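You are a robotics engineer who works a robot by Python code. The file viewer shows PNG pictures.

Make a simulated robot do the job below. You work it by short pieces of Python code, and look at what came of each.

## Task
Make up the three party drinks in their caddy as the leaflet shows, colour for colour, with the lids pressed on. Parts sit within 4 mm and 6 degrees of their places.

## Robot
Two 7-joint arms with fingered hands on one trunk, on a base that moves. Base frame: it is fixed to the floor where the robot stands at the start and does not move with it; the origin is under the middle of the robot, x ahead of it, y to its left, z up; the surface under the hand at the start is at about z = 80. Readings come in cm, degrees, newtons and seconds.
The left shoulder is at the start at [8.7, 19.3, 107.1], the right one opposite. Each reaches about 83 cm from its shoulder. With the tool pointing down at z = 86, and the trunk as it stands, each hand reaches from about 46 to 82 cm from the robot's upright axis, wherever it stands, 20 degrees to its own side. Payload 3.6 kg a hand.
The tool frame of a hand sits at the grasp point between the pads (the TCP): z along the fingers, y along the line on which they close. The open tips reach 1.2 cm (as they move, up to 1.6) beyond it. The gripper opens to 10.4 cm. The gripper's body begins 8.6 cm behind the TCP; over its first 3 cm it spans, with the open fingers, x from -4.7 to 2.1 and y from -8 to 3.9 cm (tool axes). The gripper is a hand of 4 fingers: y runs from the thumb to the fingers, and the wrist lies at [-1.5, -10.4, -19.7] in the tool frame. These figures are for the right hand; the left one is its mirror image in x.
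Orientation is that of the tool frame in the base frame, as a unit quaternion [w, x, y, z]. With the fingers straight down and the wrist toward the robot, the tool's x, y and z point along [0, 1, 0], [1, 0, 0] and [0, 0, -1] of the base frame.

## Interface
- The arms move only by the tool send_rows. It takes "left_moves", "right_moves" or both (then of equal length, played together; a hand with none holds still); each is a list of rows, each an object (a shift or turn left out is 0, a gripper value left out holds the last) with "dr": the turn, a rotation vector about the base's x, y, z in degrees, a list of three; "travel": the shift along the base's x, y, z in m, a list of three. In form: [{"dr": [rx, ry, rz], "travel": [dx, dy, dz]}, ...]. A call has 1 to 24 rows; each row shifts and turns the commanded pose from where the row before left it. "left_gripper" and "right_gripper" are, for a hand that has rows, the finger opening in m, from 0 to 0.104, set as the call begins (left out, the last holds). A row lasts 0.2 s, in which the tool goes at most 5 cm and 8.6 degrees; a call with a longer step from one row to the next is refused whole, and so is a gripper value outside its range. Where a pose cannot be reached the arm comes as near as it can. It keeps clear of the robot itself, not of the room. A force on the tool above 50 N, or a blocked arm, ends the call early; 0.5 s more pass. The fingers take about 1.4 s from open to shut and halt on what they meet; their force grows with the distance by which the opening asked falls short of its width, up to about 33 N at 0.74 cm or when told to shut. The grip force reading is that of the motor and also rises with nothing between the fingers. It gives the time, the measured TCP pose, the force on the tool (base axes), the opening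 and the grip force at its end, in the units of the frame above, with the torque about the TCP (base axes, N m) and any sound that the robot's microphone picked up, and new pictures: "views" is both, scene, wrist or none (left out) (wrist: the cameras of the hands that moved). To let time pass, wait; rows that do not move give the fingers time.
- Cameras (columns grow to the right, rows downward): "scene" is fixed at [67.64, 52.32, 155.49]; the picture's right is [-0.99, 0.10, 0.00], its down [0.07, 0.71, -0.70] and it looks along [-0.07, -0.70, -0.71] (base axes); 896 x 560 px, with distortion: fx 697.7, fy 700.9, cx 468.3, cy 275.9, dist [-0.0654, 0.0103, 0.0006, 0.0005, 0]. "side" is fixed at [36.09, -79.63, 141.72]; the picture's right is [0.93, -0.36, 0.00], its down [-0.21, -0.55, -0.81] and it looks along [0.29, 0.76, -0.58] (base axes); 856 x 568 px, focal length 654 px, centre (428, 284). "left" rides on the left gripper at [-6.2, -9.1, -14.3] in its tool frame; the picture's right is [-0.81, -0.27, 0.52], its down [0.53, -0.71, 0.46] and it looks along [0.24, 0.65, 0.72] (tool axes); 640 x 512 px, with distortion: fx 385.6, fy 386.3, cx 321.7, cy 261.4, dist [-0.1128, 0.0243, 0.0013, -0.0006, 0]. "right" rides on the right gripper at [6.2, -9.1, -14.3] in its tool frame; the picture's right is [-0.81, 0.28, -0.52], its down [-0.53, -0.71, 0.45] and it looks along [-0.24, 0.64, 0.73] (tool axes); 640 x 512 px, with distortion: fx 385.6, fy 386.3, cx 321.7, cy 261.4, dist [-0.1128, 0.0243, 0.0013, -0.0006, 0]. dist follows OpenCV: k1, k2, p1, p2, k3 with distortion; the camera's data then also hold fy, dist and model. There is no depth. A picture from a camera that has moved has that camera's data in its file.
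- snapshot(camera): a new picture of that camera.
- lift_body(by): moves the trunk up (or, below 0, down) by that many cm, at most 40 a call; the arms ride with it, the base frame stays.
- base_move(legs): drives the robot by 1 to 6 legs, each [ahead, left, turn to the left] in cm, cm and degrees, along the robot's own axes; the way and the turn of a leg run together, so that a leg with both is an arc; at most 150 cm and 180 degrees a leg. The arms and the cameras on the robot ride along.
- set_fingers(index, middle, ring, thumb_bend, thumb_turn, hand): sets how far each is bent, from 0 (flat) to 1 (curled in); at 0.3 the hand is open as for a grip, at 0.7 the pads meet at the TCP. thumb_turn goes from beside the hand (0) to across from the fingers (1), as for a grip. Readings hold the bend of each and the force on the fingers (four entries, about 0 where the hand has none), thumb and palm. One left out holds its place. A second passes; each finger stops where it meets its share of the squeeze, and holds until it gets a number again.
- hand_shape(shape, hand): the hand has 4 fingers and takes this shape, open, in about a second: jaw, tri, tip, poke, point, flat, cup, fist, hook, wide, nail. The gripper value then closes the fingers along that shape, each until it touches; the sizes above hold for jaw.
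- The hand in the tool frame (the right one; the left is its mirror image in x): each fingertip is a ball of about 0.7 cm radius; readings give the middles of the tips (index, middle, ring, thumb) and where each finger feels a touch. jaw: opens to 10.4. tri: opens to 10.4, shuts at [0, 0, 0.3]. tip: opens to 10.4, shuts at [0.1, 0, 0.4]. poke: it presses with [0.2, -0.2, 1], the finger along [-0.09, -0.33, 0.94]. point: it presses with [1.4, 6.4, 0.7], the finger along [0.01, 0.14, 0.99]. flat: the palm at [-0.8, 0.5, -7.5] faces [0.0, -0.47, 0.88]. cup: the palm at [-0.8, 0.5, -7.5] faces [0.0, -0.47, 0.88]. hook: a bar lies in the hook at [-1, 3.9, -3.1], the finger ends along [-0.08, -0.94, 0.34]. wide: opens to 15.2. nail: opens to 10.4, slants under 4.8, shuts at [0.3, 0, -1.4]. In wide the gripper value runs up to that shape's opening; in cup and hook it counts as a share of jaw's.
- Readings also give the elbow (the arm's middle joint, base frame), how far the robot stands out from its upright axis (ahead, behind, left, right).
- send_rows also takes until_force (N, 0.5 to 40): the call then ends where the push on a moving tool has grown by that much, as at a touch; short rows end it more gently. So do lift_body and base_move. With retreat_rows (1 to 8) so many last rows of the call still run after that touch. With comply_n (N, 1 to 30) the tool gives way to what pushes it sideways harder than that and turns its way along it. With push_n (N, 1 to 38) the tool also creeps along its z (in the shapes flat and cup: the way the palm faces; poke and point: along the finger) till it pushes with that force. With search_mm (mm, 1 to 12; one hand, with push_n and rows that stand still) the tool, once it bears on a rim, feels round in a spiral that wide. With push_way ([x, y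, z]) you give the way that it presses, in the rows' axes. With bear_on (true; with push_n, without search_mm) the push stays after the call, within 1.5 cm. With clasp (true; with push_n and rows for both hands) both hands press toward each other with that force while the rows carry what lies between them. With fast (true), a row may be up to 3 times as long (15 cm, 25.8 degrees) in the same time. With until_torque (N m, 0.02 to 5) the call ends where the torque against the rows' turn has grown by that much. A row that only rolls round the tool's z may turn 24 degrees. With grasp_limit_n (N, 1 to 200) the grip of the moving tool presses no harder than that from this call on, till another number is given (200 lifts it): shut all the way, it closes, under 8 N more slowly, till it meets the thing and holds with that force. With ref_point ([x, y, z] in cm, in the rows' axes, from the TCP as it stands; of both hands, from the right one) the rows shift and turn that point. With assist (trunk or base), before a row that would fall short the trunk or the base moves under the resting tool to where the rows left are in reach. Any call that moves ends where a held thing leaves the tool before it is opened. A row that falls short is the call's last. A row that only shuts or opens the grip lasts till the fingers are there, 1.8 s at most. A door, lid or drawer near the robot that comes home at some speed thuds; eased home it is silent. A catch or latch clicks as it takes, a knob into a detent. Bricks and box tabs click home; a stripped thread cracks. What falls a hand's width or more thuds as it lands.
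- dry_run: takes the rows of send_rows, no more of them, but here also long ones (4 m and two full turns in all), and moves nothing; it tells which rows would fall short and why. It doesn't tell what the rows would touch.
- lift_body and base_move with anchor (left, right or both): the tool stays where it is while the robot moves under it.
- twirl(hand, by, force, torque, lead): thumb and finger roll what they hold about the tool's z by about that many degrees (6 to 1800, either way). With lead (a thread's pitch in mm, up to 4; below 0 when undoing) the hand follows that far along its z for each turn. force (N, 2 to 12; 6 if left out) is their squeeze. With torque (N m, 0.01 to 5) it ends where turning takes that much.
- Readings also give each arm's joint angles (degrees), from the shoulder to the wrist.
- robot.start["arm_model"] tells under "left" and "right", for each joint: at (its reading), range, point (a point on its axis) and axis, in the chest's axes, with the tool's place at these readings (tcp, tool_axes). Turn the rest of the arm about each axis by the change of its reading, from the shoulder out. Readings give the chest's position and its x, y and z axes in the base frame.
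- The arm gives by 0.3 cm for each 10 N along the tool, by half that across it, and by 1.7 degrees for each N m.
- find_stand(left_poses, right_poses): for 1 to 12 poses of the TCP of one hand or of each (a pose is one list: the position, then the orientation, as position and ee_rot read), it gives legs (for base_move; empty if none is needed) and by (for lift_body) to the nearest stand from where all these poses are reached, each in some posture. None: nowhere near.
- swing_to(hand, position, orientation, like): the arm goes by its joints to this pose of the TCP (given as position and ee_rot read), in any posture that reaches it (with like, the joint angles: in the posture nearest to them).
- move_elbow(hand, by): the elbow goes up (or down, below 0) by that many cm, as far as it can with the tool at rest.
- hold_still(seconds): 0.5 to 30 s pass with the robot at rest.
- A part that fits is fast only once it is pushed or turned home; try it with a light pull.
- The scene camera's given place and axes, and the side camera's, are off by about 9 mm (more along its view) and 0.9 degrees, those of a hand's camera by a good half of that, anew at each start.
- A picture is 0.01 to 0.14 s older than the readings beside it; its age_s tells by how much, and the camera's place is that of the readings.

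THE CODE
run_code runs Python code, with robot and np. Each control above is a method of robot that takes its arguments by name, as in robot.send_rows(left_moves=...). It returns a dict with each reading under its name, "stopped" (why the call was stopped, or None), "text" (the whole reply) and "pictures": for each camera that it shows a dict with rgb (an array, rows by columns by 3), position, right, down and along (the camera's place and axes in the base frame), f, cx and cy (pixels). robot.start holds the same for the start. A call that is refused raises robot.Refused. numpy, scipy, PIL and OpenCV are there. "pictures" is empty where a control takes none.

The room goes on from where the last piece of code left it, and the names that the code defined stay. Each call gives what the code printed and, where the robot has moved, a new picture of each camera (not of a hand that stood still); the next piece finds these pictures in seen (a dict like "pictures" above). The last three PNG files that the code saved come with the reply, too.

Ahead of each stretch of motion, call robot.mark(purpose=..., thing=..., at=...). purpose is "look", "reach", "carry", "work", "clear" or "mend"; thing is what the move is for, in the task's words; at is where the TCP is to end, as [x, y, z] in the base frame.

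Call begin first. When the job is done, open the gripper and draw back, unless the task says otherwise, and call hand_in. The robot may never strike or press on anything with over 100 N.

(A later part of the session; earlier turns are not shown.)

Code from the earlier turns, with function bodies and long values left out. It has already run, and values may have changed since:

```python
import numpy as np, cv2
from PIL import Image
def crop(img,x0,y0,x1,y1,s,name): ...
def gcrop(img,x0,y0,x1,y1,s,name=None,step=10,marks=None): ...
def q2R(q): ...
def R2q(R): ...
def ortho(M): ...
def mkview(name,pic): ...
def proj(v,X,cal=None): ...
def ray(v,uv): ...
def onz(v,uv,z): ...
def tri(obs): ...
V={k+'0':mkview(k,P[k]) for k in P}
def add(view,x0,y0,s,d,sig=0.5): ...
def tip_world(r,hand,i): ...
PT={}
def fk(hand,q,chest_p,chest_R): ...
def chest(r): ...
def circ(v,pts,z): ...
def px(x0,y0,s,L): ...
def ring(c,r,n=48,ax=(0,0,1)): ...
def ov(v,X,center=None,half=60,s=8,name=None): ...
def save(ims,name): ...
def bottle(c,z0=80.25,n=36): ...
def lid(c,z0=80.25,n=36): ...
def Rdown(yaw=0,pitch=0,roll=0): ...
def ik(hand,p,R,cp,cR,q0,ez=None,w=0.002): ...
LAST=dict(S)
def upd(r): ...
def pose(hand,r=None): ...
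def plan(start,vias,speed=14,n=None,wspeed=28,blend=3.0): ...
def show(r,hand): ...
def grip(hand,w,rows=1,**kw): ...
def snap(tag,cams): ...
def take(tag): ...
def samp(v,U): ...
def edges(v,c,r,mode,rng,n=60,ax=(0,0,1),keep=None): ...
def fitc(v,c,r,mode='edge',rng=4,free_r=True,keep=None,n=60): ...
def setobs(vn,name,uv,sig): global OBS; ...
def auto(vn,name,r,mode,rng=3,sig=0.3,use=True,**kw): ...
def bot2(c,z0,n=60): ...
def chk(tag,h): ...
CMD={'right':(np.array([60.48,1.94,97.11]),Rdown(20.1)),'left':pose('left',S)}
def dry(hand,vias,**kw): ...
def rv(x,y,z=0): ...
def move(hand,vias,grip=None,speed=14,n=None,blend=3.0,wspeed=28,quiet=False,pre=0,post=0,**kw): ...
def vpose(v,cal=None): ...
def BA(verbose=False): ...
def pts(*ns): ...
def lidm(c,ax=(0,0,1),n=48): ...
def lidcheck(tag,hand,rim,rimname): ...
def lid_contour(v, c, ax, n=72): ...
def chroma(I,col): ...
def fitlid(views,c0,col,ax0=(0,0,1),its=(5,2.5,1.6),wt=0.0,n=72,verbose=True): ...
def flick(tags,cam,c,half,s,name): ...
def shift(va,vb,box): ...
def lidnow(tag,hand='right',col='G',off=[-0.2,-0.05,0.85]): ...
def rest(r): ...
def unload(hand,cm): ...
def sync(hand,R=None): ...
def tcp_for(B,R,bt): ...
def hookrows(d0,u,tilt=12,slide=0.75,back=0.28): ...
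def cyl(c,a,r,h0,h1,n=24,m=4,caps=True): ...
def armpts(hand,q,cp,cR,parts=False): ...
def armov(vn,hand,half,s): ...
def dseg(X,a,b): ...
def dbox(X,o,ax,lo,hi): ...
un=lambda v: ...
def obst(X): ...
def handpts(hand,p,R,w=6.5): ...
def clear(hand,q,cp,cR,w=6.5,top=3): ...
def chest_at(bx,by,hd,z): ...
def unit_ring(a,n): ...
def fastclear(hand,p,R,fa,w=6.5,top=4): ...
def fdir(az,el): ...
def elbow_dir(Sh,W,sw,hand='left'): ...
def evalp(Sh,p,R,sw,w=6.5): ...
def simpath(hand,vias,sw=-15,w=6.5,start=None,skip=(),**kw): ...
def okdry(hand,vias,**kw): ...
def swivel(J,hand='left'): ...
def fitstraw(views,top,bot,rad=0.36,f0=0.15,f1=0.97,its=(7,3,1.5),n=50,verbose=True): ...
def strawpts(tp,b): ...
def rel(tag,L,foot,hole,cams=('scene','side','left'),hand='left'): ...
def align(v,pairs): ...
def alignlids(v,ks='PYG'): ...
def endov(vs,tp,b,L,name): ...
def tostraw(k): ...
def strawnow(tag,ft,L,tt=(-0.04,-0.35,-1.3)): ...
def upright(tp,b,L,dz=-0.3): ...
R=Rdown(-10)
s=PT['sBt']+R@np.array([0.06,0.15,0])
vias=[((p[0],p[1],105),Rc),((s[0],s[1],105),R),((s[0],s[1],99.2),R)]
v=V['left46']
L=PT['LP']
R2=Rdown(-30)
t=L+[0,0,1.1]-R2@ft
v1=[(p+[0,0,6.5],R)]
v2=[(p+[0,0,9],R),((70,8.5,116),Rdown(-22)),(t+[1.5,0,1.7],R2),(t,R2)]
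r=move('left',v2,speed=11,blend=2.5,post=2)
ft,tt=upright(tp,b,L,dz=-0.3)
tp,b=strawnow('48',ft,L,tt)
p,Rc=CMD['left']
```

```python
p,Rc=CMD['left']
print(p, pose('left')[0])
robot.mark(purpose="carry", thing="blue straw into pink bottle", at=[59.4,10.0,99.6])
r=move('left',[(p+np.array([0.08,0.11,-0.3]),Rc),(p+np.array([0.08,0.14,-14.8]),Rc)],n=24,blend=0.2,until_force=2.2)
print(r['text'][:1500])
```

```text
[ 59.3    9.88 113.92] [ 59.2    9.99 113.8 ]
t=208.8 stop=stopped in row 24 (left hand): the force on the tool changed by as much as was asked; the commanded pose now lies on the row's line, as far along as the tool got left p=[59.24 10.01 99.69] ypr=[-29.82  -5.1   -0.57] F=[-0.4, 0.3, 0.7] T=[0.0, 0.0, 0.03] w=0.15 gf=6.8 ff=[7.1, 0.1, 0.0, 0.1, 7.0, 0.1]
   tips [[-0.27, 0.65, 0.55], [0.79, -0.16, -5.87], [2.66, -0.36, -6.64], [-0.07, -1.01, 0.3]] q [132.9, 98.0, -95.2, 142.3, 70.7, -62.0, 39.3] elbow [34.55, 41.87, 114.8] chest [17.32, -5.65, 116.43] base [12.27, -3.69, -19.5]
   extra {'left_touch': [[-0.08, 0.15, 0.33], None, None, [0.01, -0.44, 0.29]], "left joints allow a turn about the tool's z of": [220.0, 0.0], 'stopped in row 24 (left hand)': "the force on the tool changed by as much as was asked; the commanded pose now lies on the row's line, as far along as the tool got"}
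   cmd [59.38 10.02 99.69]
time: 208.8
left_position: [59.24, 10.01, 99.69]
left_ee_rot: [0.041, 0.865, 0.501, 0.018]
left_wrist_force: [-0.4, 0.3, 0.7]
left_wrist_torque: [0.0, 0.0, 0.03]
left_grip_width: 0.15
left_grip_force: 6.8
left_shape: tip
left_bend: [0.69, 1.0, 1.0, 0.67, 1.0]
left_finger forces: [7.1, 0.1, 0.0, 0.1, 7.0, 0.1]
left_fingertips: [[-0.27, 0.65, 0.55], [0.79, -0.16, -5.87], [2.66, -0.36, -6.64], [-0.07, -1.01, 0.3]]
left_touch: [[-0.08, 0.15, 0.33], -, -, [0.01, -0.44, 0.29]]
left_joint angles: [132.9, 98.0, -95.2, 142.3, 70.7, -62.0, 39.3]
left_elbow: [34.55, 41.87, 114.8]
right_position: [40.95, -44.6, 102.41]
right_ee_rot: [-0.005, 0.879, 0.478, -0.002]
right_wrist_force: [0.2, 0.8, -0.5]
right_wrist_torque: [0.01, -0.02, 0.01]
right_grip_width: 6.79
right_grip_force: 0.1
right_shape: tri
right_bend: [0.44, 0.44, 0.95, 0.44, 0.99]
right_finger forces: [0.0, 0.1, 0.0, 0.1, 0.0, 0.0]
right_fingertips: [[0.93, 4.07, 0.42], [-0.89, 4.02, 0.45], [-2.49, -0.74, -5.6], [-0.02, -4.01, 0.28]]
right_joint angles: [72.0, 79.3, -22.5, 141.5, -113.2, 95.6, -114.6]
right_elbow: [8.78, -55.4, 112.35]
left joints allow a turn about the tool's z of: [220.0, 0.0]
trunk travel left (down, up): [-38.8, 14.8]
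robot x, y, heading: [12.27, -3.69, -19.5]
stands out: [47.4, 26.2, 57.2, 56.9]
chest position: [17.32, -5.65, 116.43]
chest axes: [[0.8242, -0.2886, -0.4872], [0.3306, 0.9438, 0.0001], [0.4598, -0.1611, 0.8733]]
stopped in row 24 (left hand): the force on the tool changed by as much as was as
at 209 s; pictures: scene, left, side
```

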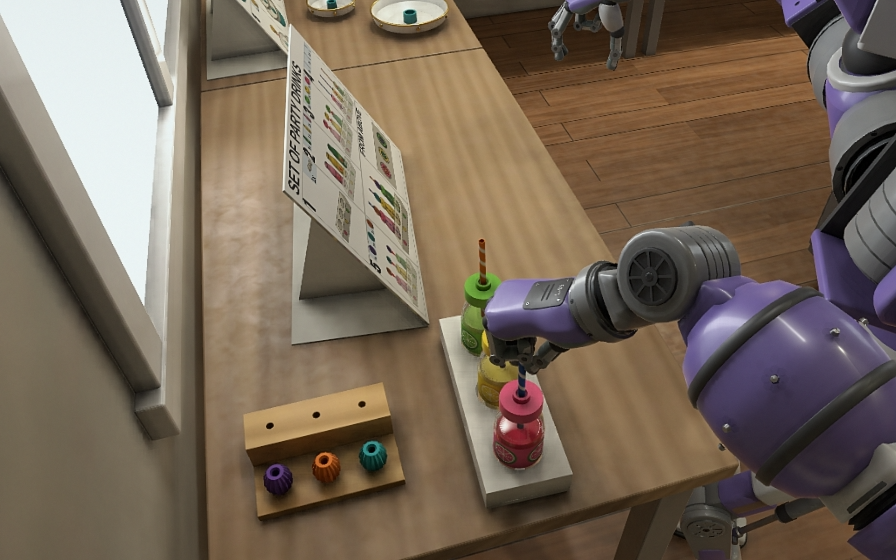

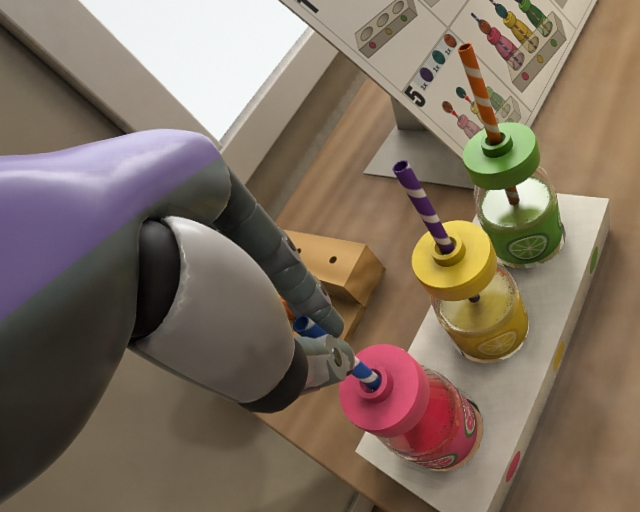

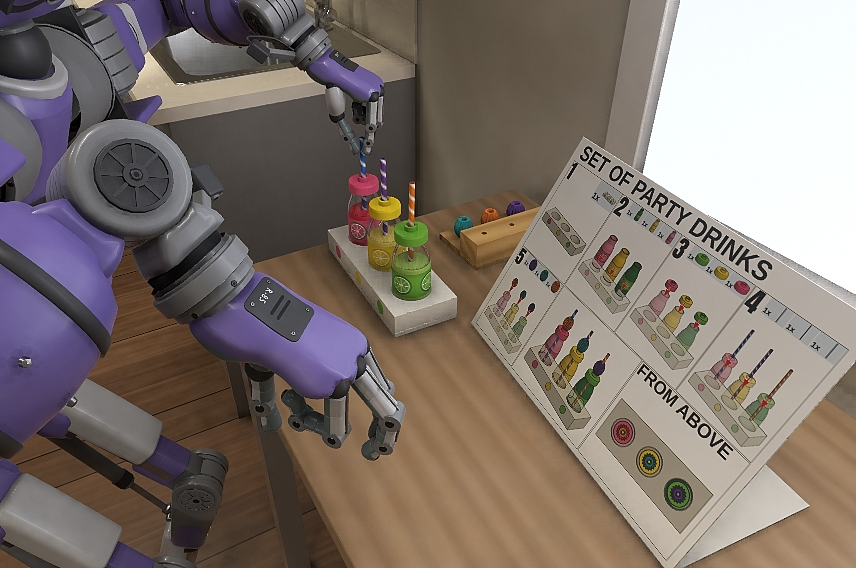

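```python
take('bs_in')
p,Rc=CMD['left']
robot.mark(purpose="clear", thing="blue straw", at=[p[0],p[1],106.5])
r=grip('left',2.8)
vias=[(p+np.array([0,0,6.5]),Rc)]
if okdry('left',vias):
    r=move('left',vias)
import inspect
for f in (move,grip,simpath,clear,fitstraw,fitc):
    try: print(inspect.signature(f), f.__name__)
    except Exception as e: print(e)
```

```text
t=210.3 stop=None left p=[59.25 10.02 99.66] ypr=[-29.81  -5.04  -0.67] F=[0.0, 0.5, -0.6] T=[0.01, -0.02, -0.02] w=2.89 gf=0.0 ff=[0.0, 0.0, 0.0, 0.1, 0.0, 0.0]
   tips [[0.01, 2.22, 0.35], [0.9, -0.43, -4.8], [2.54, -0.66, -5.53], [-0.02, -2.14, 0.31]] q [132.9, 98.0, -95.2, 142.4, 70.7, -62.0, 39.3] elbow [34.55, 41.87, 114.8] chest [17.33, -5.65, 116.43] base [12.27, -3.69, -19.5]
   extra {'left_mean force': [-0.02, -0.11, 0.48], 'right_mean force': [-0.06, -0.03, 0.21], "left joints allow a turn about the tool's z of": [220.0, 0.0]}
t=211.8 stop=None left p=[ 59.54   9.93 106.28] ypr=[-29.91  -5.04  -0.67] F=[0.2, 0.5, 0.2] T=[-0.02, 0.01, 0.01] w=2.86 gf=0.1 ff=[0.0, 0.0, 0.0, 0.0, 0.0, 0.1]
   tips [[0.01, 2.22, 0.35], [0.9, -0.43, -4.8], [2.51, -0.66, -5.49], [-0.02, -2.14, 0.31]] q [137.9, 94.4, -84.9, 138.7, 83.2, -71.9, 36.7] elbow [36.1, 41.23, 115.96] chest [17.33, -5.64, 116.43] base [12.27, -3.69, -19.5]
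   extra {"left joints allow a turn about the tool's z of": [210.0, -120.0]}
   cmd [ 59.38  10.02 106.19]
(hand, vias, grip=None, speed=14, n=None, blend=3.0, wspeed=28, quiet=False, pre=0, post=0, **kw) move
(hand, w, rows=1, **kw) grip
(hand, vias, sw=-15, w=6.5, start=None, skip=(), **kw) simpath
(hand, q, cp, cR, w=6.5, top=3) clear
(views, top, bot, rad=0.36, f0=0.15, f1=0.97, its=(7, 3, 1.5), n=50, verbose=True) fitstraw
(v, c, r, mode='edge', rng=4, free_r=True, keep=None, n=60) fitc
at 212 s; pictures: scene, left, side
```

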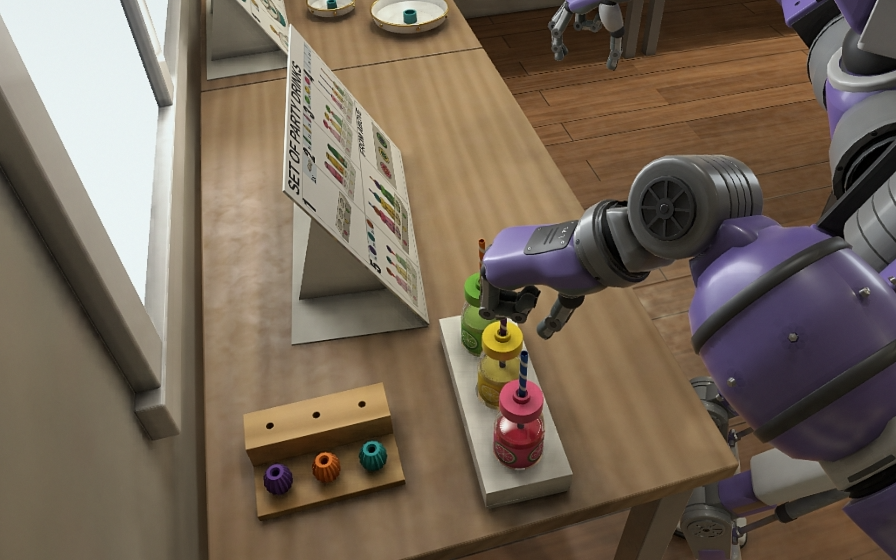

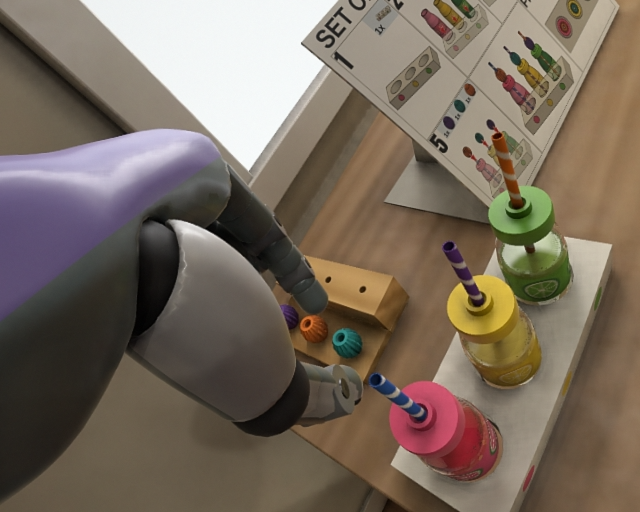

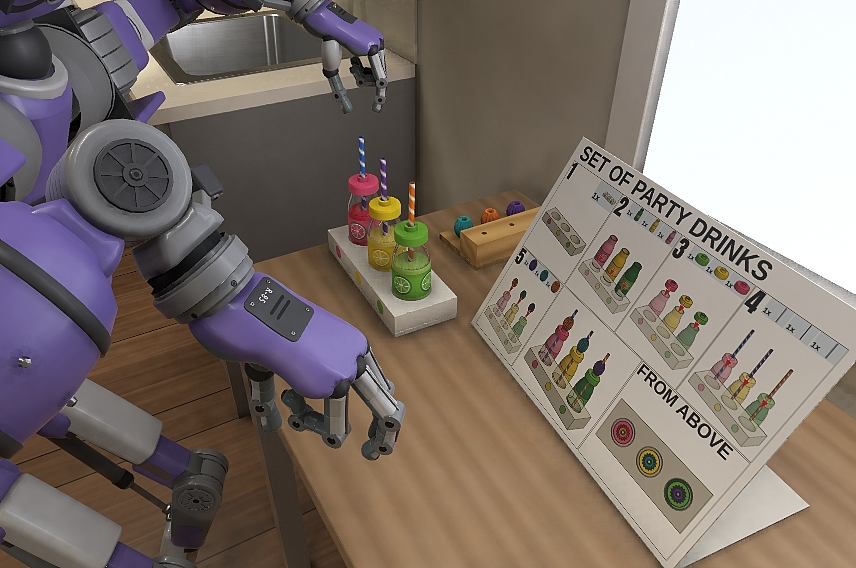

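```python
take('st_all')
print([k for k in V if 'st_all' in k])
print(PT.keys())
```

```text
['scenest_all', 'rightst_all', 'leftst_all', 'sidest_all']
dict_keys(['Lrg0', 'Lth0', 'Rix0', 'Rth0', 'bO', 'bP', 'bT', 'c00', 'c01', 'c10', 'c11', 'hG', 'hP', 'hY', 'lf0', 'lidG', 'lidP', 'lidY', 'pl0', 'pl1', 'rimG', 'rimP', 'rimY', 'rk00', 'rk01', 'rk10', 'rk11', 'sBb', 'sBt', 'sOb', 'sOt', 'sPb', 'sPt', 'si_b', 'si_t', 'rP', 'rY', 'rG', 'lfT', 'lb', 'LP', 'LY', 'LG'])
at 212 s; pictures: none, as the robot has not moved
```

```python
vl,vs,vd=V['leftst_all'],V['scenest_all'],V['sidest_all']
print(alignlids(vl))
for v in (vs,vd):
    for k in 'PYG':
        c=PT['L'+k]-[0,0,.68]; o=fitc(v,c,2.25,'edge',3); print(k,o[0]-c,round(o[1],2),o[3],round(o[4],2))
ST={}
for k in 'PYG':
    L=PT['L'+k]
    ST[k]=fitstraw([vl,vs,vd],np.r_[L[:2],101.0],L,f0=0.05,f1=0.9,its=(8,4,2,1.5))
    print('  top-L',ST[k][0]-L,'bot-L',ST[k][1]-L)
ims=[]
for v in (vl,vs,vd):
    row=[]
    for k in 'PYG':
        X=np.r_[ring(ST[k][0],0.36,16),ring(PT['L'+k],0.36,12)]
        row.append(ov(v,X,center=(ST[k][0]+ST[k][1])/2,half=45,s=4))
    ims.append(np.hstack(row))
Image.fromarray(np.vstack(ims)).save('st_all1.png')
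```

```text
nu [ 0.1   0.    0.08 -0.15  0.29 -0.08] res 0.32576794917974894
3
P [-0.03  0.04  0.  ] 2.28 55 0.22
Y [0.01 0.01 0.  ] 2.28 50 0.17
G [0.01 0.01 0.  ] 2.24 34 0.19
P [0.02 0.12 0.  ] 2.28 44 0.18
Y [0.04 0.11 0.  ] 2.3 43 0.19
G [-0.1  -0.17  0.  ] 2.43 52 0.44
top [ 59.23  10.1  101.  ] bot [59.2  10.24 94.72] tilt [ 0.21 -1.31] n [50, 50, 50] med 0.2
  top-L [-0.02 -0.13  6.28] bot-L [-0.05  0.01  0.  ]
top [ 60.14   1.88 101.  ] bot [60.06  1.92 94.72] tilt [ 0.73 -0.37] n [49, 20, 50] med 0.23
  top-L [ 0.02 -0.01  6.28] bot-L [-0.06  0.03  0.  ]
top [ 61.54  -6.36 101.  ] bot [61.4  -6.21 94.72] tilt [ 1.24 -1.29] n [50, 50, 50] med 0.1
  top-L [ 0.15 -0.19  6.28] bot-L [ 0.01 -0.04  0.  ]
at 212 s; pictures: st_all1.png
```

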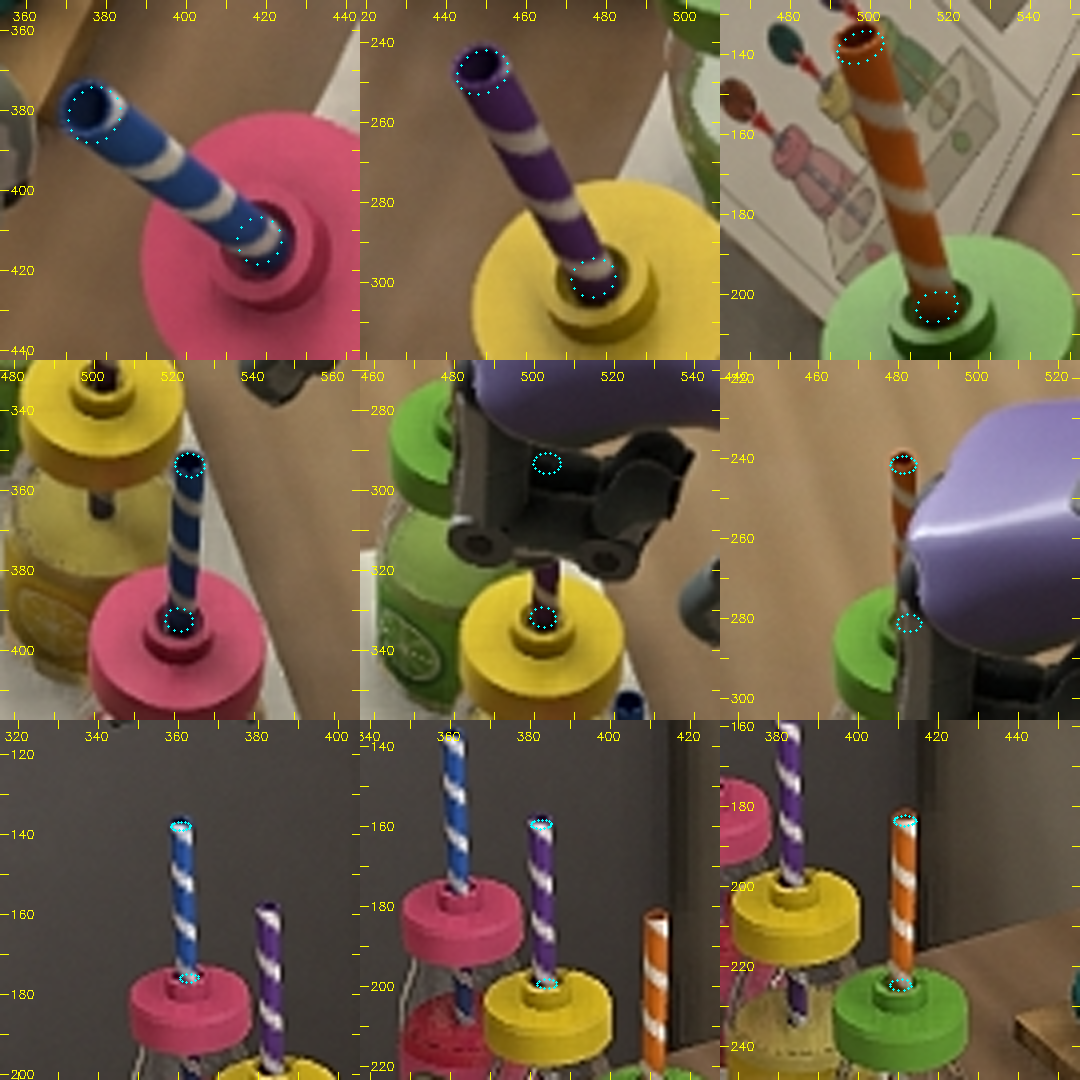

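```python
STRAWS={}; PLACED=['rP','rY','rG']
cp,cR=chest(LAST); Sh=cp+cR@np.array([2,19.26,0])
q=np.array(LAST['left_joint angles']); p_,R_,J,A=fk('left',q,cp,cR); print('swivel now',swivel(J))
for b in ('bP','bO','bT'):
    for yaw in (-25,-18,-12,-5):
        for pit in (0,6):
            R=Rdown(yaw,pit); p=np.r_[PT[b][:2],83.1]; W=p+R@np.array([1.5,-10.45,-19.7])
            s=''
            for sw in (-10,5):
                e=elbow_dir(Sh,W,sw,'left'); s+=str(fastclear('left',p,R,e[0],4.2,3)[0])+' | '
            print(b,yaw,pit,round(np.linalg.norm(Sh-W),1),s)
vl=V['leftst_all']
ims=[ov(vl,np.vstack([ring(PT[b],0.55,12) for b in ('bT','bO','bP')]),half=60,s=5),ov(vs,np.vstack([ring(PT[b],0.55,12) for b in ('bT','bO','bP')]),half=75,s=4)]
save(ims,'beads_a1.png')
```

```text
swivel now -12.071512566065913
bP -25 0 54.4 [(-0.0, 'hand', 'rack'), (6.5, 'bulb', 'strP'), (6.5, 'hand', 'win')] | [(-0.0, 'hand', 'rack'), (6.5, 'hand', 'win'), (6.8, 'hand', 'wall')] | 
bP -25 6 56.0 [(-0.1, 'hand', 'rack'), (6.1, 'hand', 'wall'), (6.2, 'hand', 'win')] | [(-0.1, 'hand', 'rack'), (6.1, 'hand', 'wall'), (6.2, 'hand', 'win')] | 
bP -18 0 53.7 [(0.3, 'hand', 'rack'), (6.0, 'bulb', 'strP'), (6.7, 'hand', 'win')] | [(0.3, 'hand', 'rack'), (6.5, 'bulb', 'strP'), (6.7, 'hand', 'win')] | 
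bP -18 6 55.4 [(0.1, 'hand', 'rack'), (5.8, 'bulb', 'strP'), (6.2, 'hand', 'wall')] | [(0.1, 'hand', 'rack'), (6.2, 'hand', 'wall'), (6.3, 'hand', 'win')] | 
bP -12 0 53.2 [(0.5, 'hand', 'rack'), (5.4, 'bulb', 'strP'), (6.9, 'hand', 'win')] | [(0.5, 'hand', 'rack'), (5.9, 'bulb', 'strP'), (6.9, 'hand', 'win')] | 
bP -12 6 55.0 [(0.4, 'hand', 'rack'), (5.3, 'bulb', 'strP'), (6.3, 'hand', 'wall')] | [(0.4, 'hand', 'rack'), (6.3, 'bulb', 'strP'), (6.3, 'hand', 'wall')] | 
bP -5 0 52.8 [(0.8, 'hand', 'rack'), (4.6, 'bulb', 'strP'), (6.9, 'hand', 'win')] | [(0.8, 'hand', 'rack'), (5.2, 'bulb', 'strP'), (6.9, 'hand', 'win')] | 
bP -5 6 54.6 [(0.8, 'hand', 'rack'), (4.8, 'bulb', 'strP'), (6.5, 'hand', 'wall')] | [(0.8, 'hand', 'rack'), (5.8, 'bulb', 'strP'), (6.5, 'hand', 'wall')] | 
bO -25 0 49.0 [(-0.0, 'hand', 'rack'), (5.5, 'bulb', 'strP'), (7.7, 'cam', 'rP')] | [(-0.0, 'hand', 'rack'), (6.3, 'bulb', 'strP'), (7.7, 'cam', 'rP')] | 
bO -25 6 50.6 [(-0.2, 'hand', 'rack'), (5.4, 'bulb', 'strP'), (8.1, 'bulb', 'rP')] | [(-0.2, 'hand', 'rack'), (6.2, 'bulb', 'strP'), (9.5, 'bulb', 'rP')] | 
bO -18 0 48.4 [(0.2, 'hand', 'rack'), (4.7, 'bulb', 'strP'), (7.2, 'bulb', 'rP')] | [(0.2, 'hand', 'rack'), (5.5, 'bulb', 'strP'), (8.0, 'cam', 'rY')] | 
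bO -18 6 50.0 [(0.1, 'hand', 'rack'), (4.8, 'bulb', 'strP'), (7.6, 'bulb', 'rP')] | [(0.1, 'hand', 'rack'), (5.6, 'bulb', 'strP'), (9.1, 'bulb', 'rP')] | 
bO -12 0 47.9 [(0.5, 'hand', 'rack'), (4.0, 'bulb', 'strP'), (6.6, 'bulb', 'rP')] | [(0.5, 'hand', 'rack'), (4.8, 'bulb', 'strP'), (7.8, 'cam', 'rY')] | 
bO -12 6 49.6 [(0.4, 'hand', 'rack'), (4.2, 'bulb', 'strP'), (7.2, 'bulb', 'rP')] | [(0.4, 'hand', 'rack'), (5.1, 'bulb', 'strP'), (8.7, 'bulb', 'rP')] | 
bO -5 0 47.5 [(0.8, 'hand', 'rack'), (3.2, 'bulb', 'strP'), (6.0, 'bulb', 'rP')] | [(0.8, 'hand', 'rack'), (4.0, 'bulb', 'strP'), (7.6, 'bulb', 'rP')] | 
bO -5 6 49.3 [(0.7, 'hand', 'rack'), (3.5, 'bulb', 'strP'), (6.7, 'bulb', 'rP')] | [(0.7, 'hand', 'rack'), (4.6, 'bulb', 'strP'), (8.4, 'bulb', 'rP')] | 
bT -25 0 43.8 [(-0.0, 'hand', 'rack'), (3.5, 'cam', 'strP'), (4.1, 'cam', 'rP')] | [(-0.0, 'hand', 'rack'), (3.5, 'cam', 'strP'), (4.1, 'cam', 'rP')] | 
bT -25 6 45.3 [(-0.2, 'hand', 'rack'), (4.4, 'bulb', 'strP'), (4.8, 'cam', 'strY')] | [(-0.2, 'hand', 'rack'), (4.8, 'cam', 'strY'), (5.1, 'cam', 'strP')] | 
bT -18 0 43.1 [(0.2, 'hand', 'rack'), (3.1, 'wrist', 'strP'), (3.4, 'cam', 'strY')] | [(0.2, 'hand', 'rack'), (3.4, 'cam', 'strY'), (3.5, 'wrist', 'strP')] | 
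bT -18 6 44.8 [(0.1, 'hand', 'rack'), (3.8, 'bulb', 'strP'), (4.5, 'cam', 'strY')] | [(0.1, 'hand', 'rack'), (4.5, 'cam', 'strY'), (4.6, 'bulb', 'strP')] | 
bT -12 0 42.7 [(0.5, 'hand', 'rack'), (2.2, 'wrist', 'strP'), (3.0, 'cam', 'strY')] | [(0.5, 'hand', 'rack'), (2.6, 'wrist', 'strP'), (3.0, 'cam', 'strY')] | 
bT -12 6 44.4 [(0.4, 'hand', 'rack'), (3.2, 'bulb', 'strP'), (4.1, 'cam', 'strY')] | [(0.4, 'hand', 'rack'), (4.0, 'bulb', 'strP'), (4.1, 'cam', 'strY')] | 
bT -5 0 42.3 [(0.8, 'hand', 'rack'), (1.3, 'wrist', 'strP'), (2.8, 'cam', 'strY')] | [(0.8, 'hand', 'rack'), (1.7, 'wrist', 'strP'), (2.8, 'cam', 'strY')] | 
bT -5 6 44.1 [(0.8, 'hand', 'rack'), (2.5, 'bulb', 'strP'), (4.4, 'cam', 'strY')] | [(0.8, 'hand', 'rack'), (3.4, 'bulb', 'strP'), (4.4, 'cam', 'strY')] |
at 212 s; pictures: beads_a1.png
```

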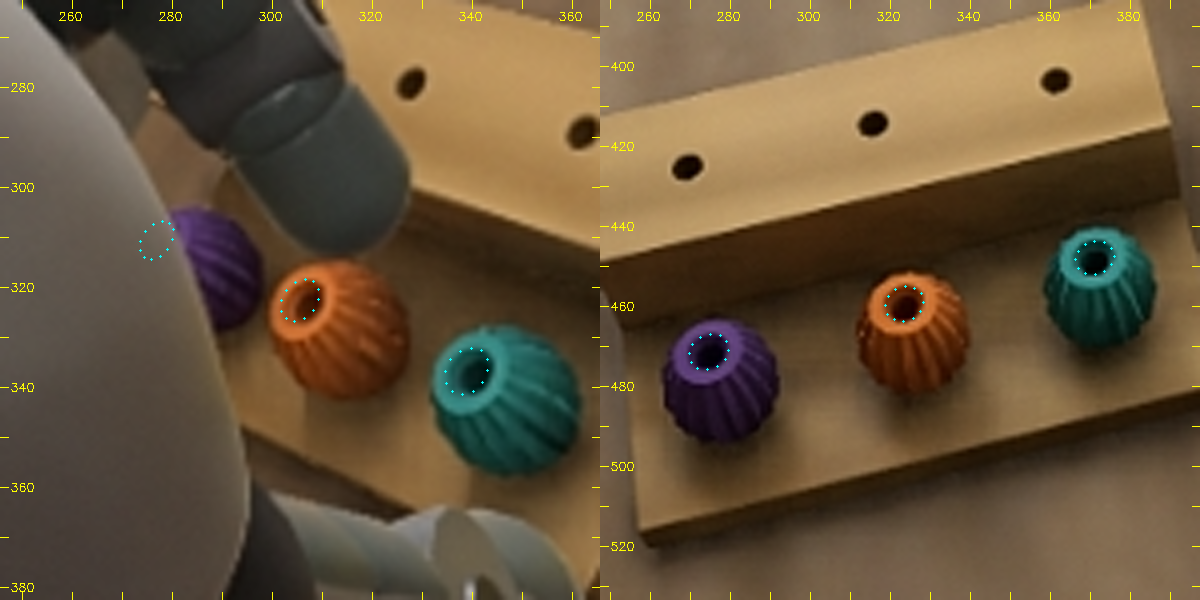

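```python
Rb=Rdown(-11,-1)
B=PT['bP']
vias=[(np.array([B[0]-6,B[1],101.0]),Rdown(-15,-2)),(np.array([B[0],B[1],93.0]),Rb),(np.array([B[0],B[1],87.3]),Rb)]
sp=simpath('left',vias,sw=-12,w=4.3,speed=16,blend=5)
for s in sp: print(s)
ok=okdry('left',vias+[(np.array([B[0],B[1],83.1]),Rb)],speed=16,blend=5); print(ok)
if ok and min(s[2][0][0] for s in sp)>1.0:
    robot.mark(purpose="reach", thing="purple bead", at=[B[0],B[1],83.1])
    r=upd(robot.hand_shape(shape='tri',hand='left')); 
    r=move('left',vias,grip=4.3,speed=16,blend=5)
```

```text
([59.4, 10.0, 106.2], np.float64(26.7), [(3.8, 'hand', 'strP'), (6.3, 'hand', 'strY'), (9.9, 'hand', 'rP')])
([60.2, 10.0, 106.0], np.float64(27.3), [(3.4, 'hand', 'strP'), (6.4, 'hand', 'strY'), (9.6, 'hand', 'rP')])
([62.3, 10.1, 105.5], np.float64(29.0), [(2.6, 'hand', 'strP'), (7.0, 'hand', 'strY'), (9.0, 'hand', 'rP')])
([65.3, 10.2, 104.8], np.float64(31.5), [(3.4, 'hand', 'strP'), (8.6, 'hand', 'strY'), (8.8, 'hand', 'rP')])
([68.4, 10.4, 104.0], np.float64(34.1), [(5.6, 'hand', 'strP'), (9.3, 'hand', 'rP'), (9.8, 'hand', 'strY')])
([71.5, 10.5, 103.3], np.float64(36.9), [(8.3, 'hand', 'strP'), (10.5, 'hand', 'rP'), (11.4, 'hand', 'strY')])
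([74.6, 10.6, 102.5], np.float64(39.7), [(11.2, 'hand', 'strP'), (12.3, 'hand', 'rP'), (13.6, 'hand', 'strY')])
([77.7, 10.7, 101.7], np.float64(42.5), [(13.9, 'hand', 'strP'), (14.4, 'hand', 'rP'), (15.2, 'cam', 'strY')])
([80.4, 10.8, 100.3], np.float64(45.0), [(12.9, 'hand', 'win'), (13.4, 'bulb', 'strP'), (13.6, 'hand', 'wall')])
([82.7, 10.8, 98.4], np.float64(47.2), [(10.7, 'hand', 'win'), (11.3, 'hand', 'wall'), (12.1, 'bulb', 'strP')])
([84.7, 10.8, 95.9], np.float64(49.1), [(8.8, 'hand', 'win'), (9.3, 'hand', 'wall'), (9.8, 'hand', 'rack')])
([86.3, 10.8, 93.2], np.float64(50.8), [(7.1, 'hand', 'rack'), (7.4, 'hand', 'win'), (7.7, 'hand', 'wall')])
([86.9, 10.8, 90.3], np.float64(51.6), [(4.3, 'hand', 'rack'), (6.9, 'hand', 'win'), (7.2, 'hand', 'wall')])
([86.9, 10.8, 88.1], np.float64(51.9), [(2.3, 'hand', 'rack'), (6.8, 'bulb', 'strP'), (6.9, 'hand', 'win')])
([86.9, 10.8, 87.3], np.float64(52.0), [(1.6, 'hand', 'rack'), (6.4, 'bulb', 'strP'), (6.9, 'hand', 'win')])
True
t=216.1 stop=None left p=[86.68 10.92 87.27] ypr=[-10.87  -0.89   0.  ] F=[-0.7, -0.5, -0.3] T=[0.01, 0.01, -0.03] w=4.31 gf=0.1 ff=[0.1, 0.0, 0.0, 0.0, 0.0, 0.1]
   tips [[-0.77, 2.93, 0.39], [0.91, 2.94, 0.38], [2.51, -0.66, -5.49], [0.0, -2.99, 0.35]] q [113.5, 56.5, -98.2, 72.9, 68.9, -43.8, 36.3] elbow [51.77, 28.74, 113.36] chest [17.37, -5.71, 116.58] base [12.27, -3.69, -19.5]
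   extra {"left joints allow a turn about the tool's z of": [50.0, -90.0]}
   cmd [86.88 10.82 87.3 ]
at 216 s; pictures: scene, left, side
```

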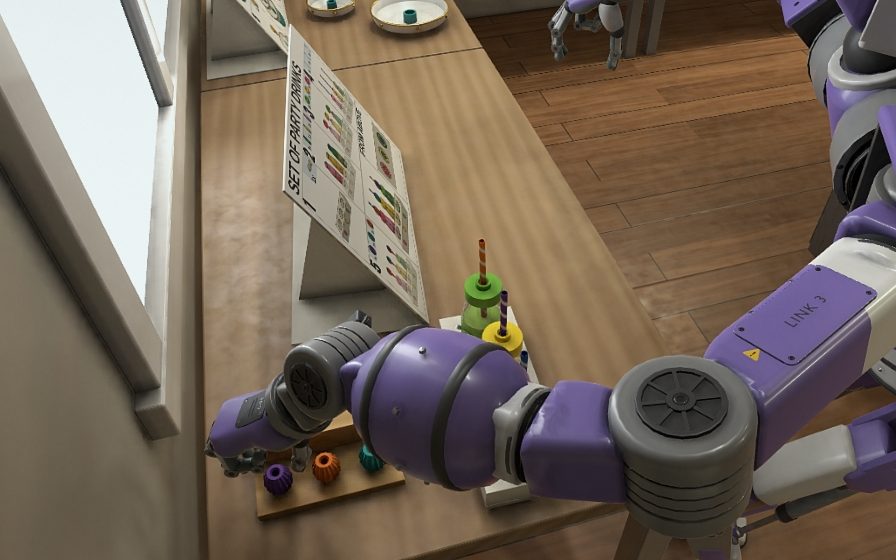

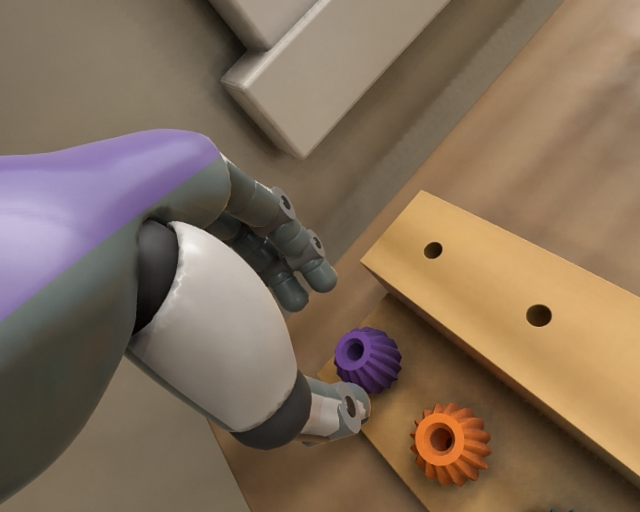

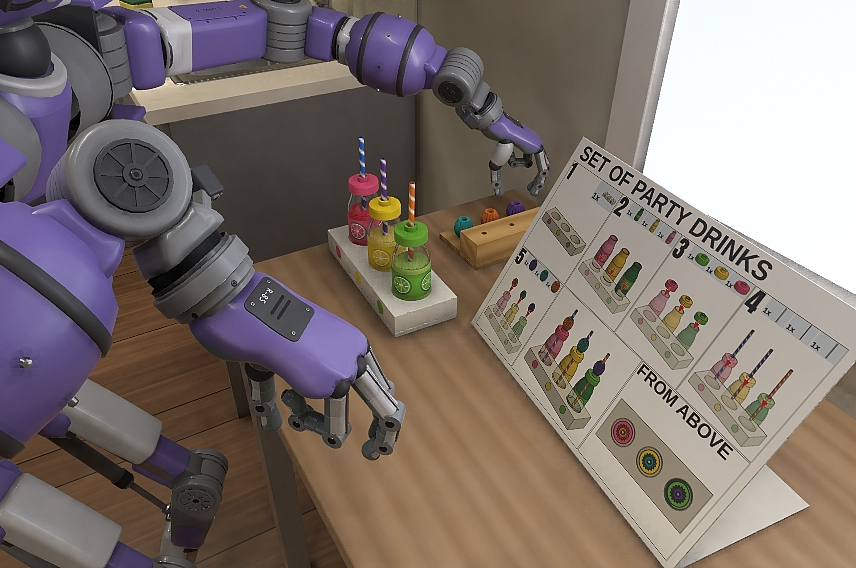

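```python
take('bP0')
vl=V['leftbP0']
for b in ('bP','bO'):
    o=fitc(vl,PT[b],0.55,'edge',5); print(b,o, o[0]-PT[b])
    o=fitc(vl,PT[b],0.9,'edge',4); print(b,o, o[0]-PT[b])
X=np.vstack([ring(PT[b],0.55,12) for b in ('bO','bP')]+[ring(PT[b]-[0,0,1.8],1.62,24) for b in ('bO','bP')]+[[tip_world(LAST,'left',i)] for i in (0,1,3)])
im=ov(vl,X,center=(385,375),half=120,s=4)
vs=V['scenebP0']; vd=V['sidebP0']
save([im,ov(vd,X,center=(510,190),half=50,s=6)],'bP0_1.png')
print(swivel(fk('left',np.array(LAST['left_joint angles']),*chest(LAST))[2]), clear('left',np.array(LAST['left_joint angles']),*chest(LAST),w=4.3))
```

```text
bP (array([86.77, 10.78, 84.56]), np.float64(0.5880495541742763), array([352.14, 349.59]), 42, np.float64(0.1617946871171405)) [-0.12 -0.04  0.  ]
bP (array([86.76, 10.79, 84.56]), np.float64(0.9482057958533379), array([352.02, 349.92]), 56, np.float64(0.18187211084327884)) [-0.13 -0.03  0.  ]
bO (array([81.37,  9.71, 84.56]), np.float64(0.5107862522212022), array([440.22, 436.2 ]), 44, np.float64(0.225943414518618)) [-0.06 -0.14  0.  ]
bO (array([81.34,  9.8 , 84.56]), np.float64(0.948491409298073), array([438.67, 438.41]), 57, np.float64(0.19577680438392298)) [-0.09 -0.05  0.  ]
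8.838667031888797 [(1.6, 'hand', 'rack'), (7.2, 'hand', 'win'), (7.4, 'hand', 'wall')]
at 216 s; pictures: bP0_1.png
```

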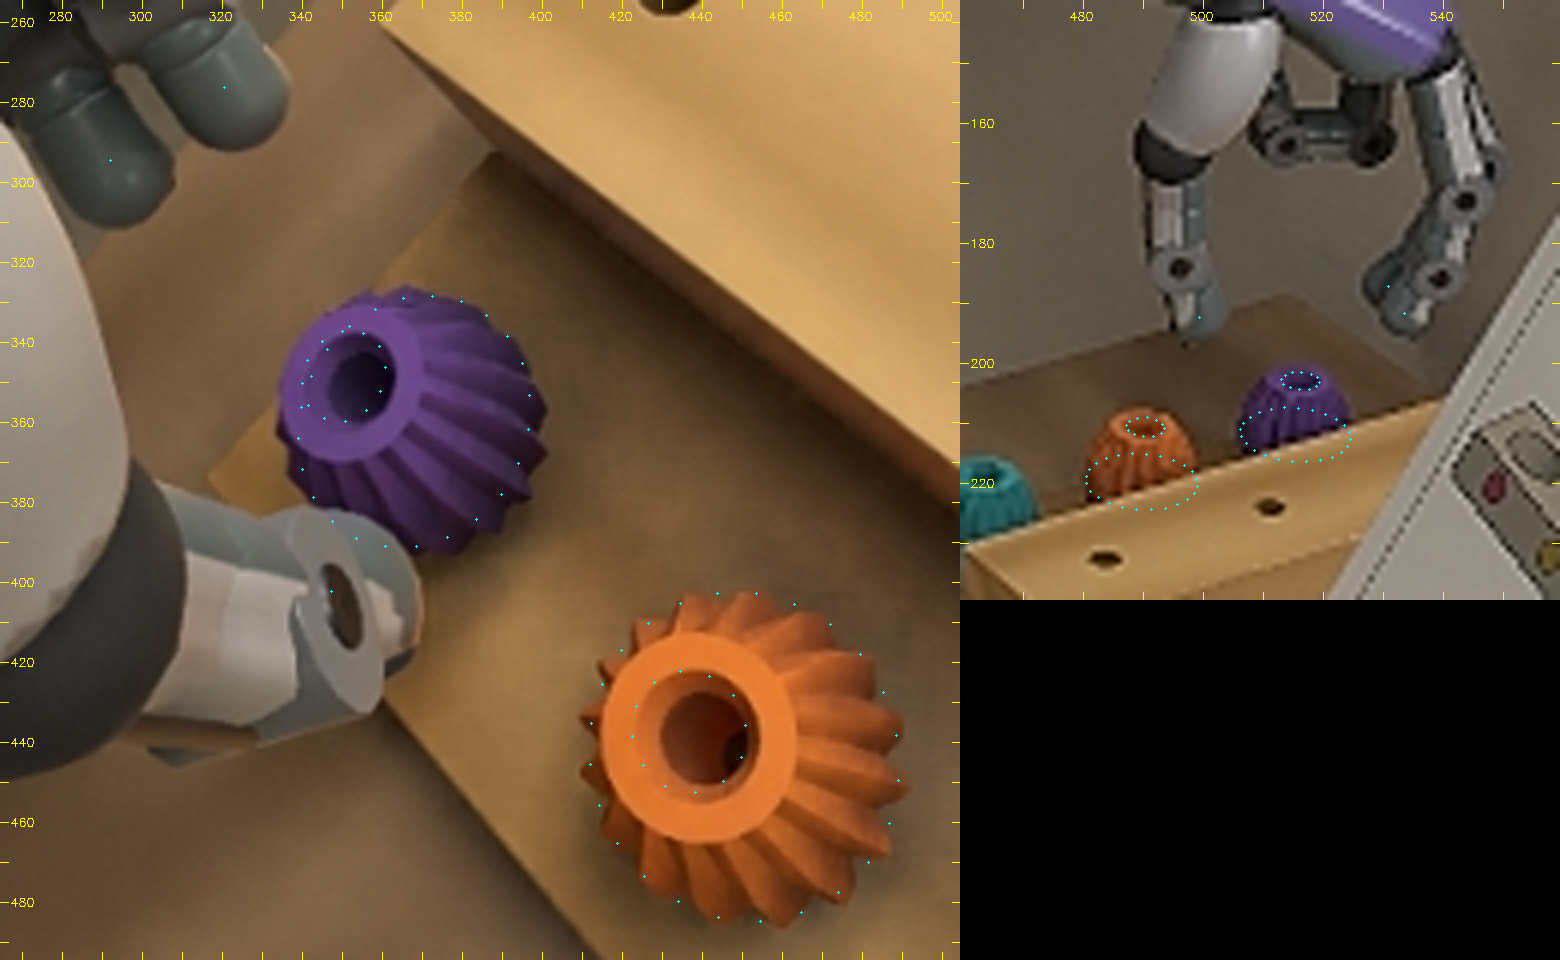

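```python
p,Rc=CMD['left']
tg=np.array([p[0]+0.06,p[1]-0.12,83.17])
r=move('left',[(tg+[0,0,2.5],Rc),(tg,Rc)],n=5,blend=1,until_force=4)
if not r['stopped']:
    r=grip('left',0,rows=3,grasp_limit_n=8)
```

```text
t=218.2 stop=None left p=[86.86 10.81 83.21] ypr=[-10.87  -1.06   0.02] F=[-1.1, -0.5, -1.0] T=[0.0, -0.01, 0.01] w=4.31 gf=0.1 ff=[0.0, 0.0, 0.1, 0.0, 0.0, 0.1]
   tips [[-0.77, 2.93, 0.39], [0.91, 2.94, 0.38], [2.51, -0.66, -5.49], [0.0, -2.99, 0.35]] q [108.6, 54.0, -98.0, 68.8, 67.2, -39.1, 37.2] elbow [52.52, 27.64, 111.53] chest [17.37, -5.71, 116.58] base [12.27, -3.69, -19.5]
   extra {"left joints allow a turn about the tool's z of": [10.0, -90.0]}
   cmd [86.94 10.7  83.17]
t=219.9 stop=None left p=[86.82 10.81 83.23] ypr=[-10.96  -1.06   0.02] F=[-0.2, 0.1, 0.3] T=[-0.03, -0.03, 0.0] w=2.75 gf=8.1 ff=[3.0, 3.9, 0.0, 0.0, 7.1, 0.1]
   tips [[-0.86, 2.09, 0.37], [0.94, 2.14, 0.37], [2.58, -0.69, -6.08], [-0.09, -2.0, 0.28]] q [108.6, 54.1, -98.0, 68.9, 67.1, -39.2, 37.2] elbow [52.52, 27.64, 111.53] chest [17.35, -5.7, 116.58] base [12.27, -3.69, -19.5]
   extra {'left_mean force': [-0.27, 0.22, -0.02], 'left_touch': [[-0.56, 1.69, 0.42], [0.64, 1.7, 0.38], None, [0.02, -1.43, 0.19]], 'right_mean force': [-0.1, 0.21, 0.17], "left joints allow a turn about the tool's z of": [10.0, -90.0]}
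at 220 s; pictures: scene, left, side
```

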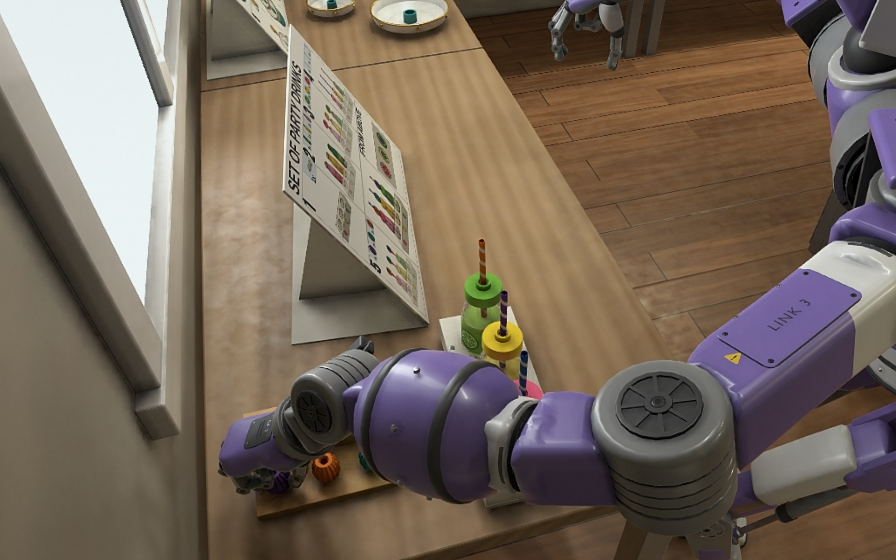

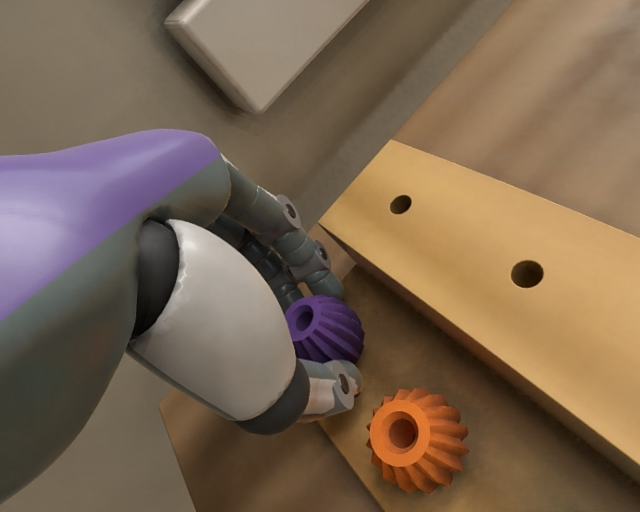

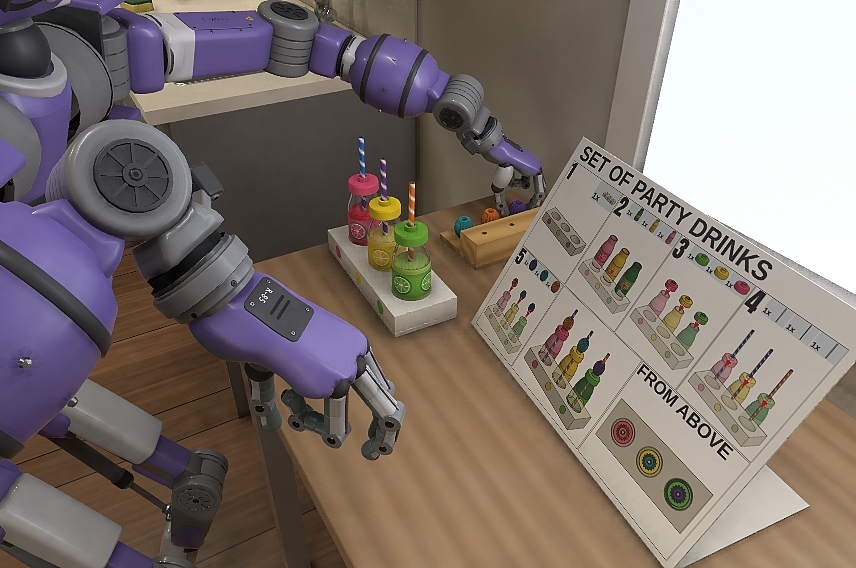

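```python
take('bP1')
vl=V['leftbP1']
o=fitc(vl,np.array([86.77,10.79,84.56]),0.95,'edge',4); print(o)
o2=fitc(vl,np.array([86.77,10.79,84.56]),0.58,'edge',3); print(o2)
pm,Rm=pose('left'); btool=Rm.T@(o[0]-pm); print('bead top in tool',btool,'up in tool',Rm.T@[0,0,1])
for k in 'PYG': ST[k][0][2]=101.1
Rg=Rdown(-25,-1)
T=ST['G'][0]
hov=np.r_[T[:2],101.1+0.8+3.56]-Rg@btool
print(hov)
p,Rc=CMD['left']
vias=[(p+[0,0,7],Rc),(np.array([79,7,104.5]),Rdown(-16,-1)),(np.r_[hov[:2]+[2,1.2],106.5],Rg),(hov,Rg)]
sp=simpath('left',vias,sw=5,w=2.8,speed=16,blend=5)
for s in sp: print(s)
ok=okdry('left',vias+[(hov-[0,0,7.5],Rg)],speed=16,blend=5); print(ok)
if ok and min(s[2][0][0] for s in sp[4:])>1.0:
    robot.mark(purpose="carry", thing="purple bead onto the green bottle's straw", at=[hov[0],hov[1],97.0])
    r=move('left',vias,speed=16,blend=5)
```

```text
(array([86.92, 10.76, 84.56]), np.float64(0.838791499063041), array([302.67, 323.4 ]), 17, np.float64(0.2087293744278398))
(array([86.89, 10.86, 84.56]), np.float64(0.6018950545167552), array([301.07, 325.57]), 37, np.float64(0.47978586676985524))
bead top in tool [-0.03  0.13 -1.33] up in tool [ 0.    0.02 -1.  ]
[ 61.45  -6.28 104.13]
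([86.9, 10.7, 83.2], np.float64(52.9), [(0.7, 'hand', 'rack'), (5.7, 'bulb', 'strP'), (7.2, 'hand', 'wall')])
([86.9, 10.7, 83.9], np.float64(52.8), [(0.7, 'hand', 'rack'), (5.9, 'bulb', 'strP'), (7.2, 'hand', 'wall')])
([86.9, 10.7, 85.8], np.float64(52.3), [(0.8, 'hand', 'rack'), (6.8, 'bulb', 'strP'), (7.2, 'hand', 'wall')])
([86.8, 10.6, 88.6], np.float64(51.7), [(2.7, 'hand', 'rack'), (7.4, 'hand', 'wall'), (7.5, 'hand', 'win')])
([86.0, 10.3, 91.6], np.float64(50.6), [(5.5, 'hand', 'rack'), (8.1, 'hand', 'win'), (8.2, 'hand', 'wall')])
([84.6, 9.6, 94.4], np.float64(49.1), [(8.2, 'hand', 'rack'), (9.3, 'hand', 'win'), (9.7, 'hand', 'wall')])
([83.0, 8.9, 97.2], np.float64(47.5), [(10.6, 'hand', 'win'), (10.9, 'hand', 'rack'), (11.3, 'hand', 'wall')])
([81.5, 8.2, 100.0], np.float64(46.2), [(11.9, 'hand', 'win'), (13.0, 'hand', 'wall'), (13.7, 'hand', 'rack')])
([79.8, 7.3, 102.5], np.float64(44.9), [(13.4, 'hand', 'win'), (14.8, 'hand', 'wall'), (15.7, 'bulb', 'strP')])
([77.8, 5.9, 104.1], np.float64(43.3), [(14.8, 'hand', 'strY'), (15.1, 'hand', 'leaf'), (15.2, 'hand', 'win')])
([75.4, 4.2, 105.0], np.float64(41.3), [(12.4, 'hand', 'strY'), (13.9, 'hand', 'leaf'), (14.0, 'hand', 'strP')])
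([72.8, 2.2, 105.3], np.float64(39.2), [(9.8, 'hand', 'strY'), (12.2, 'hand', 'strG'), (12.8, 'hand', 'rY')])
([70.3, 0.2, 105.6], np.float64(37.2), [(7.6, 'hand', 'strY'), (9.3, 'hand', 'strG'), (11.6, 'hand', 'rY')])
([67.7, -1.8, 106.0], np.float64(35.3), [(6.2, 'hand', 'strY'), (6.7, 'hand', 'strG'), (11.0, 'hand', 'rY')])
([65.1, -3.8, 106.3], np.float64(33.7), [(4.7, 'hand', 'strG'), (6.0, 'hand', 'strY'), (10.4, 'hand', 'rG')])
([63.0, -5.3, 105.9], np.float64(32.2), [(3.4, 'hand', 'strG'), (6.4, 'hand', 'strY'), (9.7, 'hand', 'rG')])
([61.9, -6.0, 104.6], np.float64(31.1), [(2.2, 'hand', 'strG'), (6.4, 'hand', 'strY'), (8.4, 'hand', 'rG')])
([61.5, -6.3, 104.1], np.float64(30.7), [(1.9, 'hand', 'strG'), (6.4, 'hand', 'strY'), (8.0, 'hand', 'rG')])
True
t=223.7 stop=None left p=[ 61.44  -6.23 104.09] ypr=[-24.91  -0.63   0.14] F=[0.4, 0.4, -0.2] T=[0.0, 0.04, 0.0] w=2.67 gf=8.0 ff=[3.4, 3.9, 0.1, 0.0, 6.4, 0.1]
   tips [[-0.86, 2.09, 0.37], [0.94, 2.14, 0.37], [2.57, -0.43, -6.43], [0.04, -2.0, 0.26]] q [136.7, 55.8, -92.6, 130.0, 69.9, -79.6, 71.2] elbow [51.25, 28.13, 121.65] chest [17.36, -5.7, 116.6] base [12.27, -3.68, -19.5]
   extra {'left_touch': [[-0.59, 1.71, 0.4], [0.6, 1.68, 0.34], None, [0.01, -1.41, 0.22]], "left joints allow a turn about the tool's z of": [220.0, -140.0]}
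   cmd [ 61.45  -6.28 104.13]
at 224 s; pictures: scene, left, side
```

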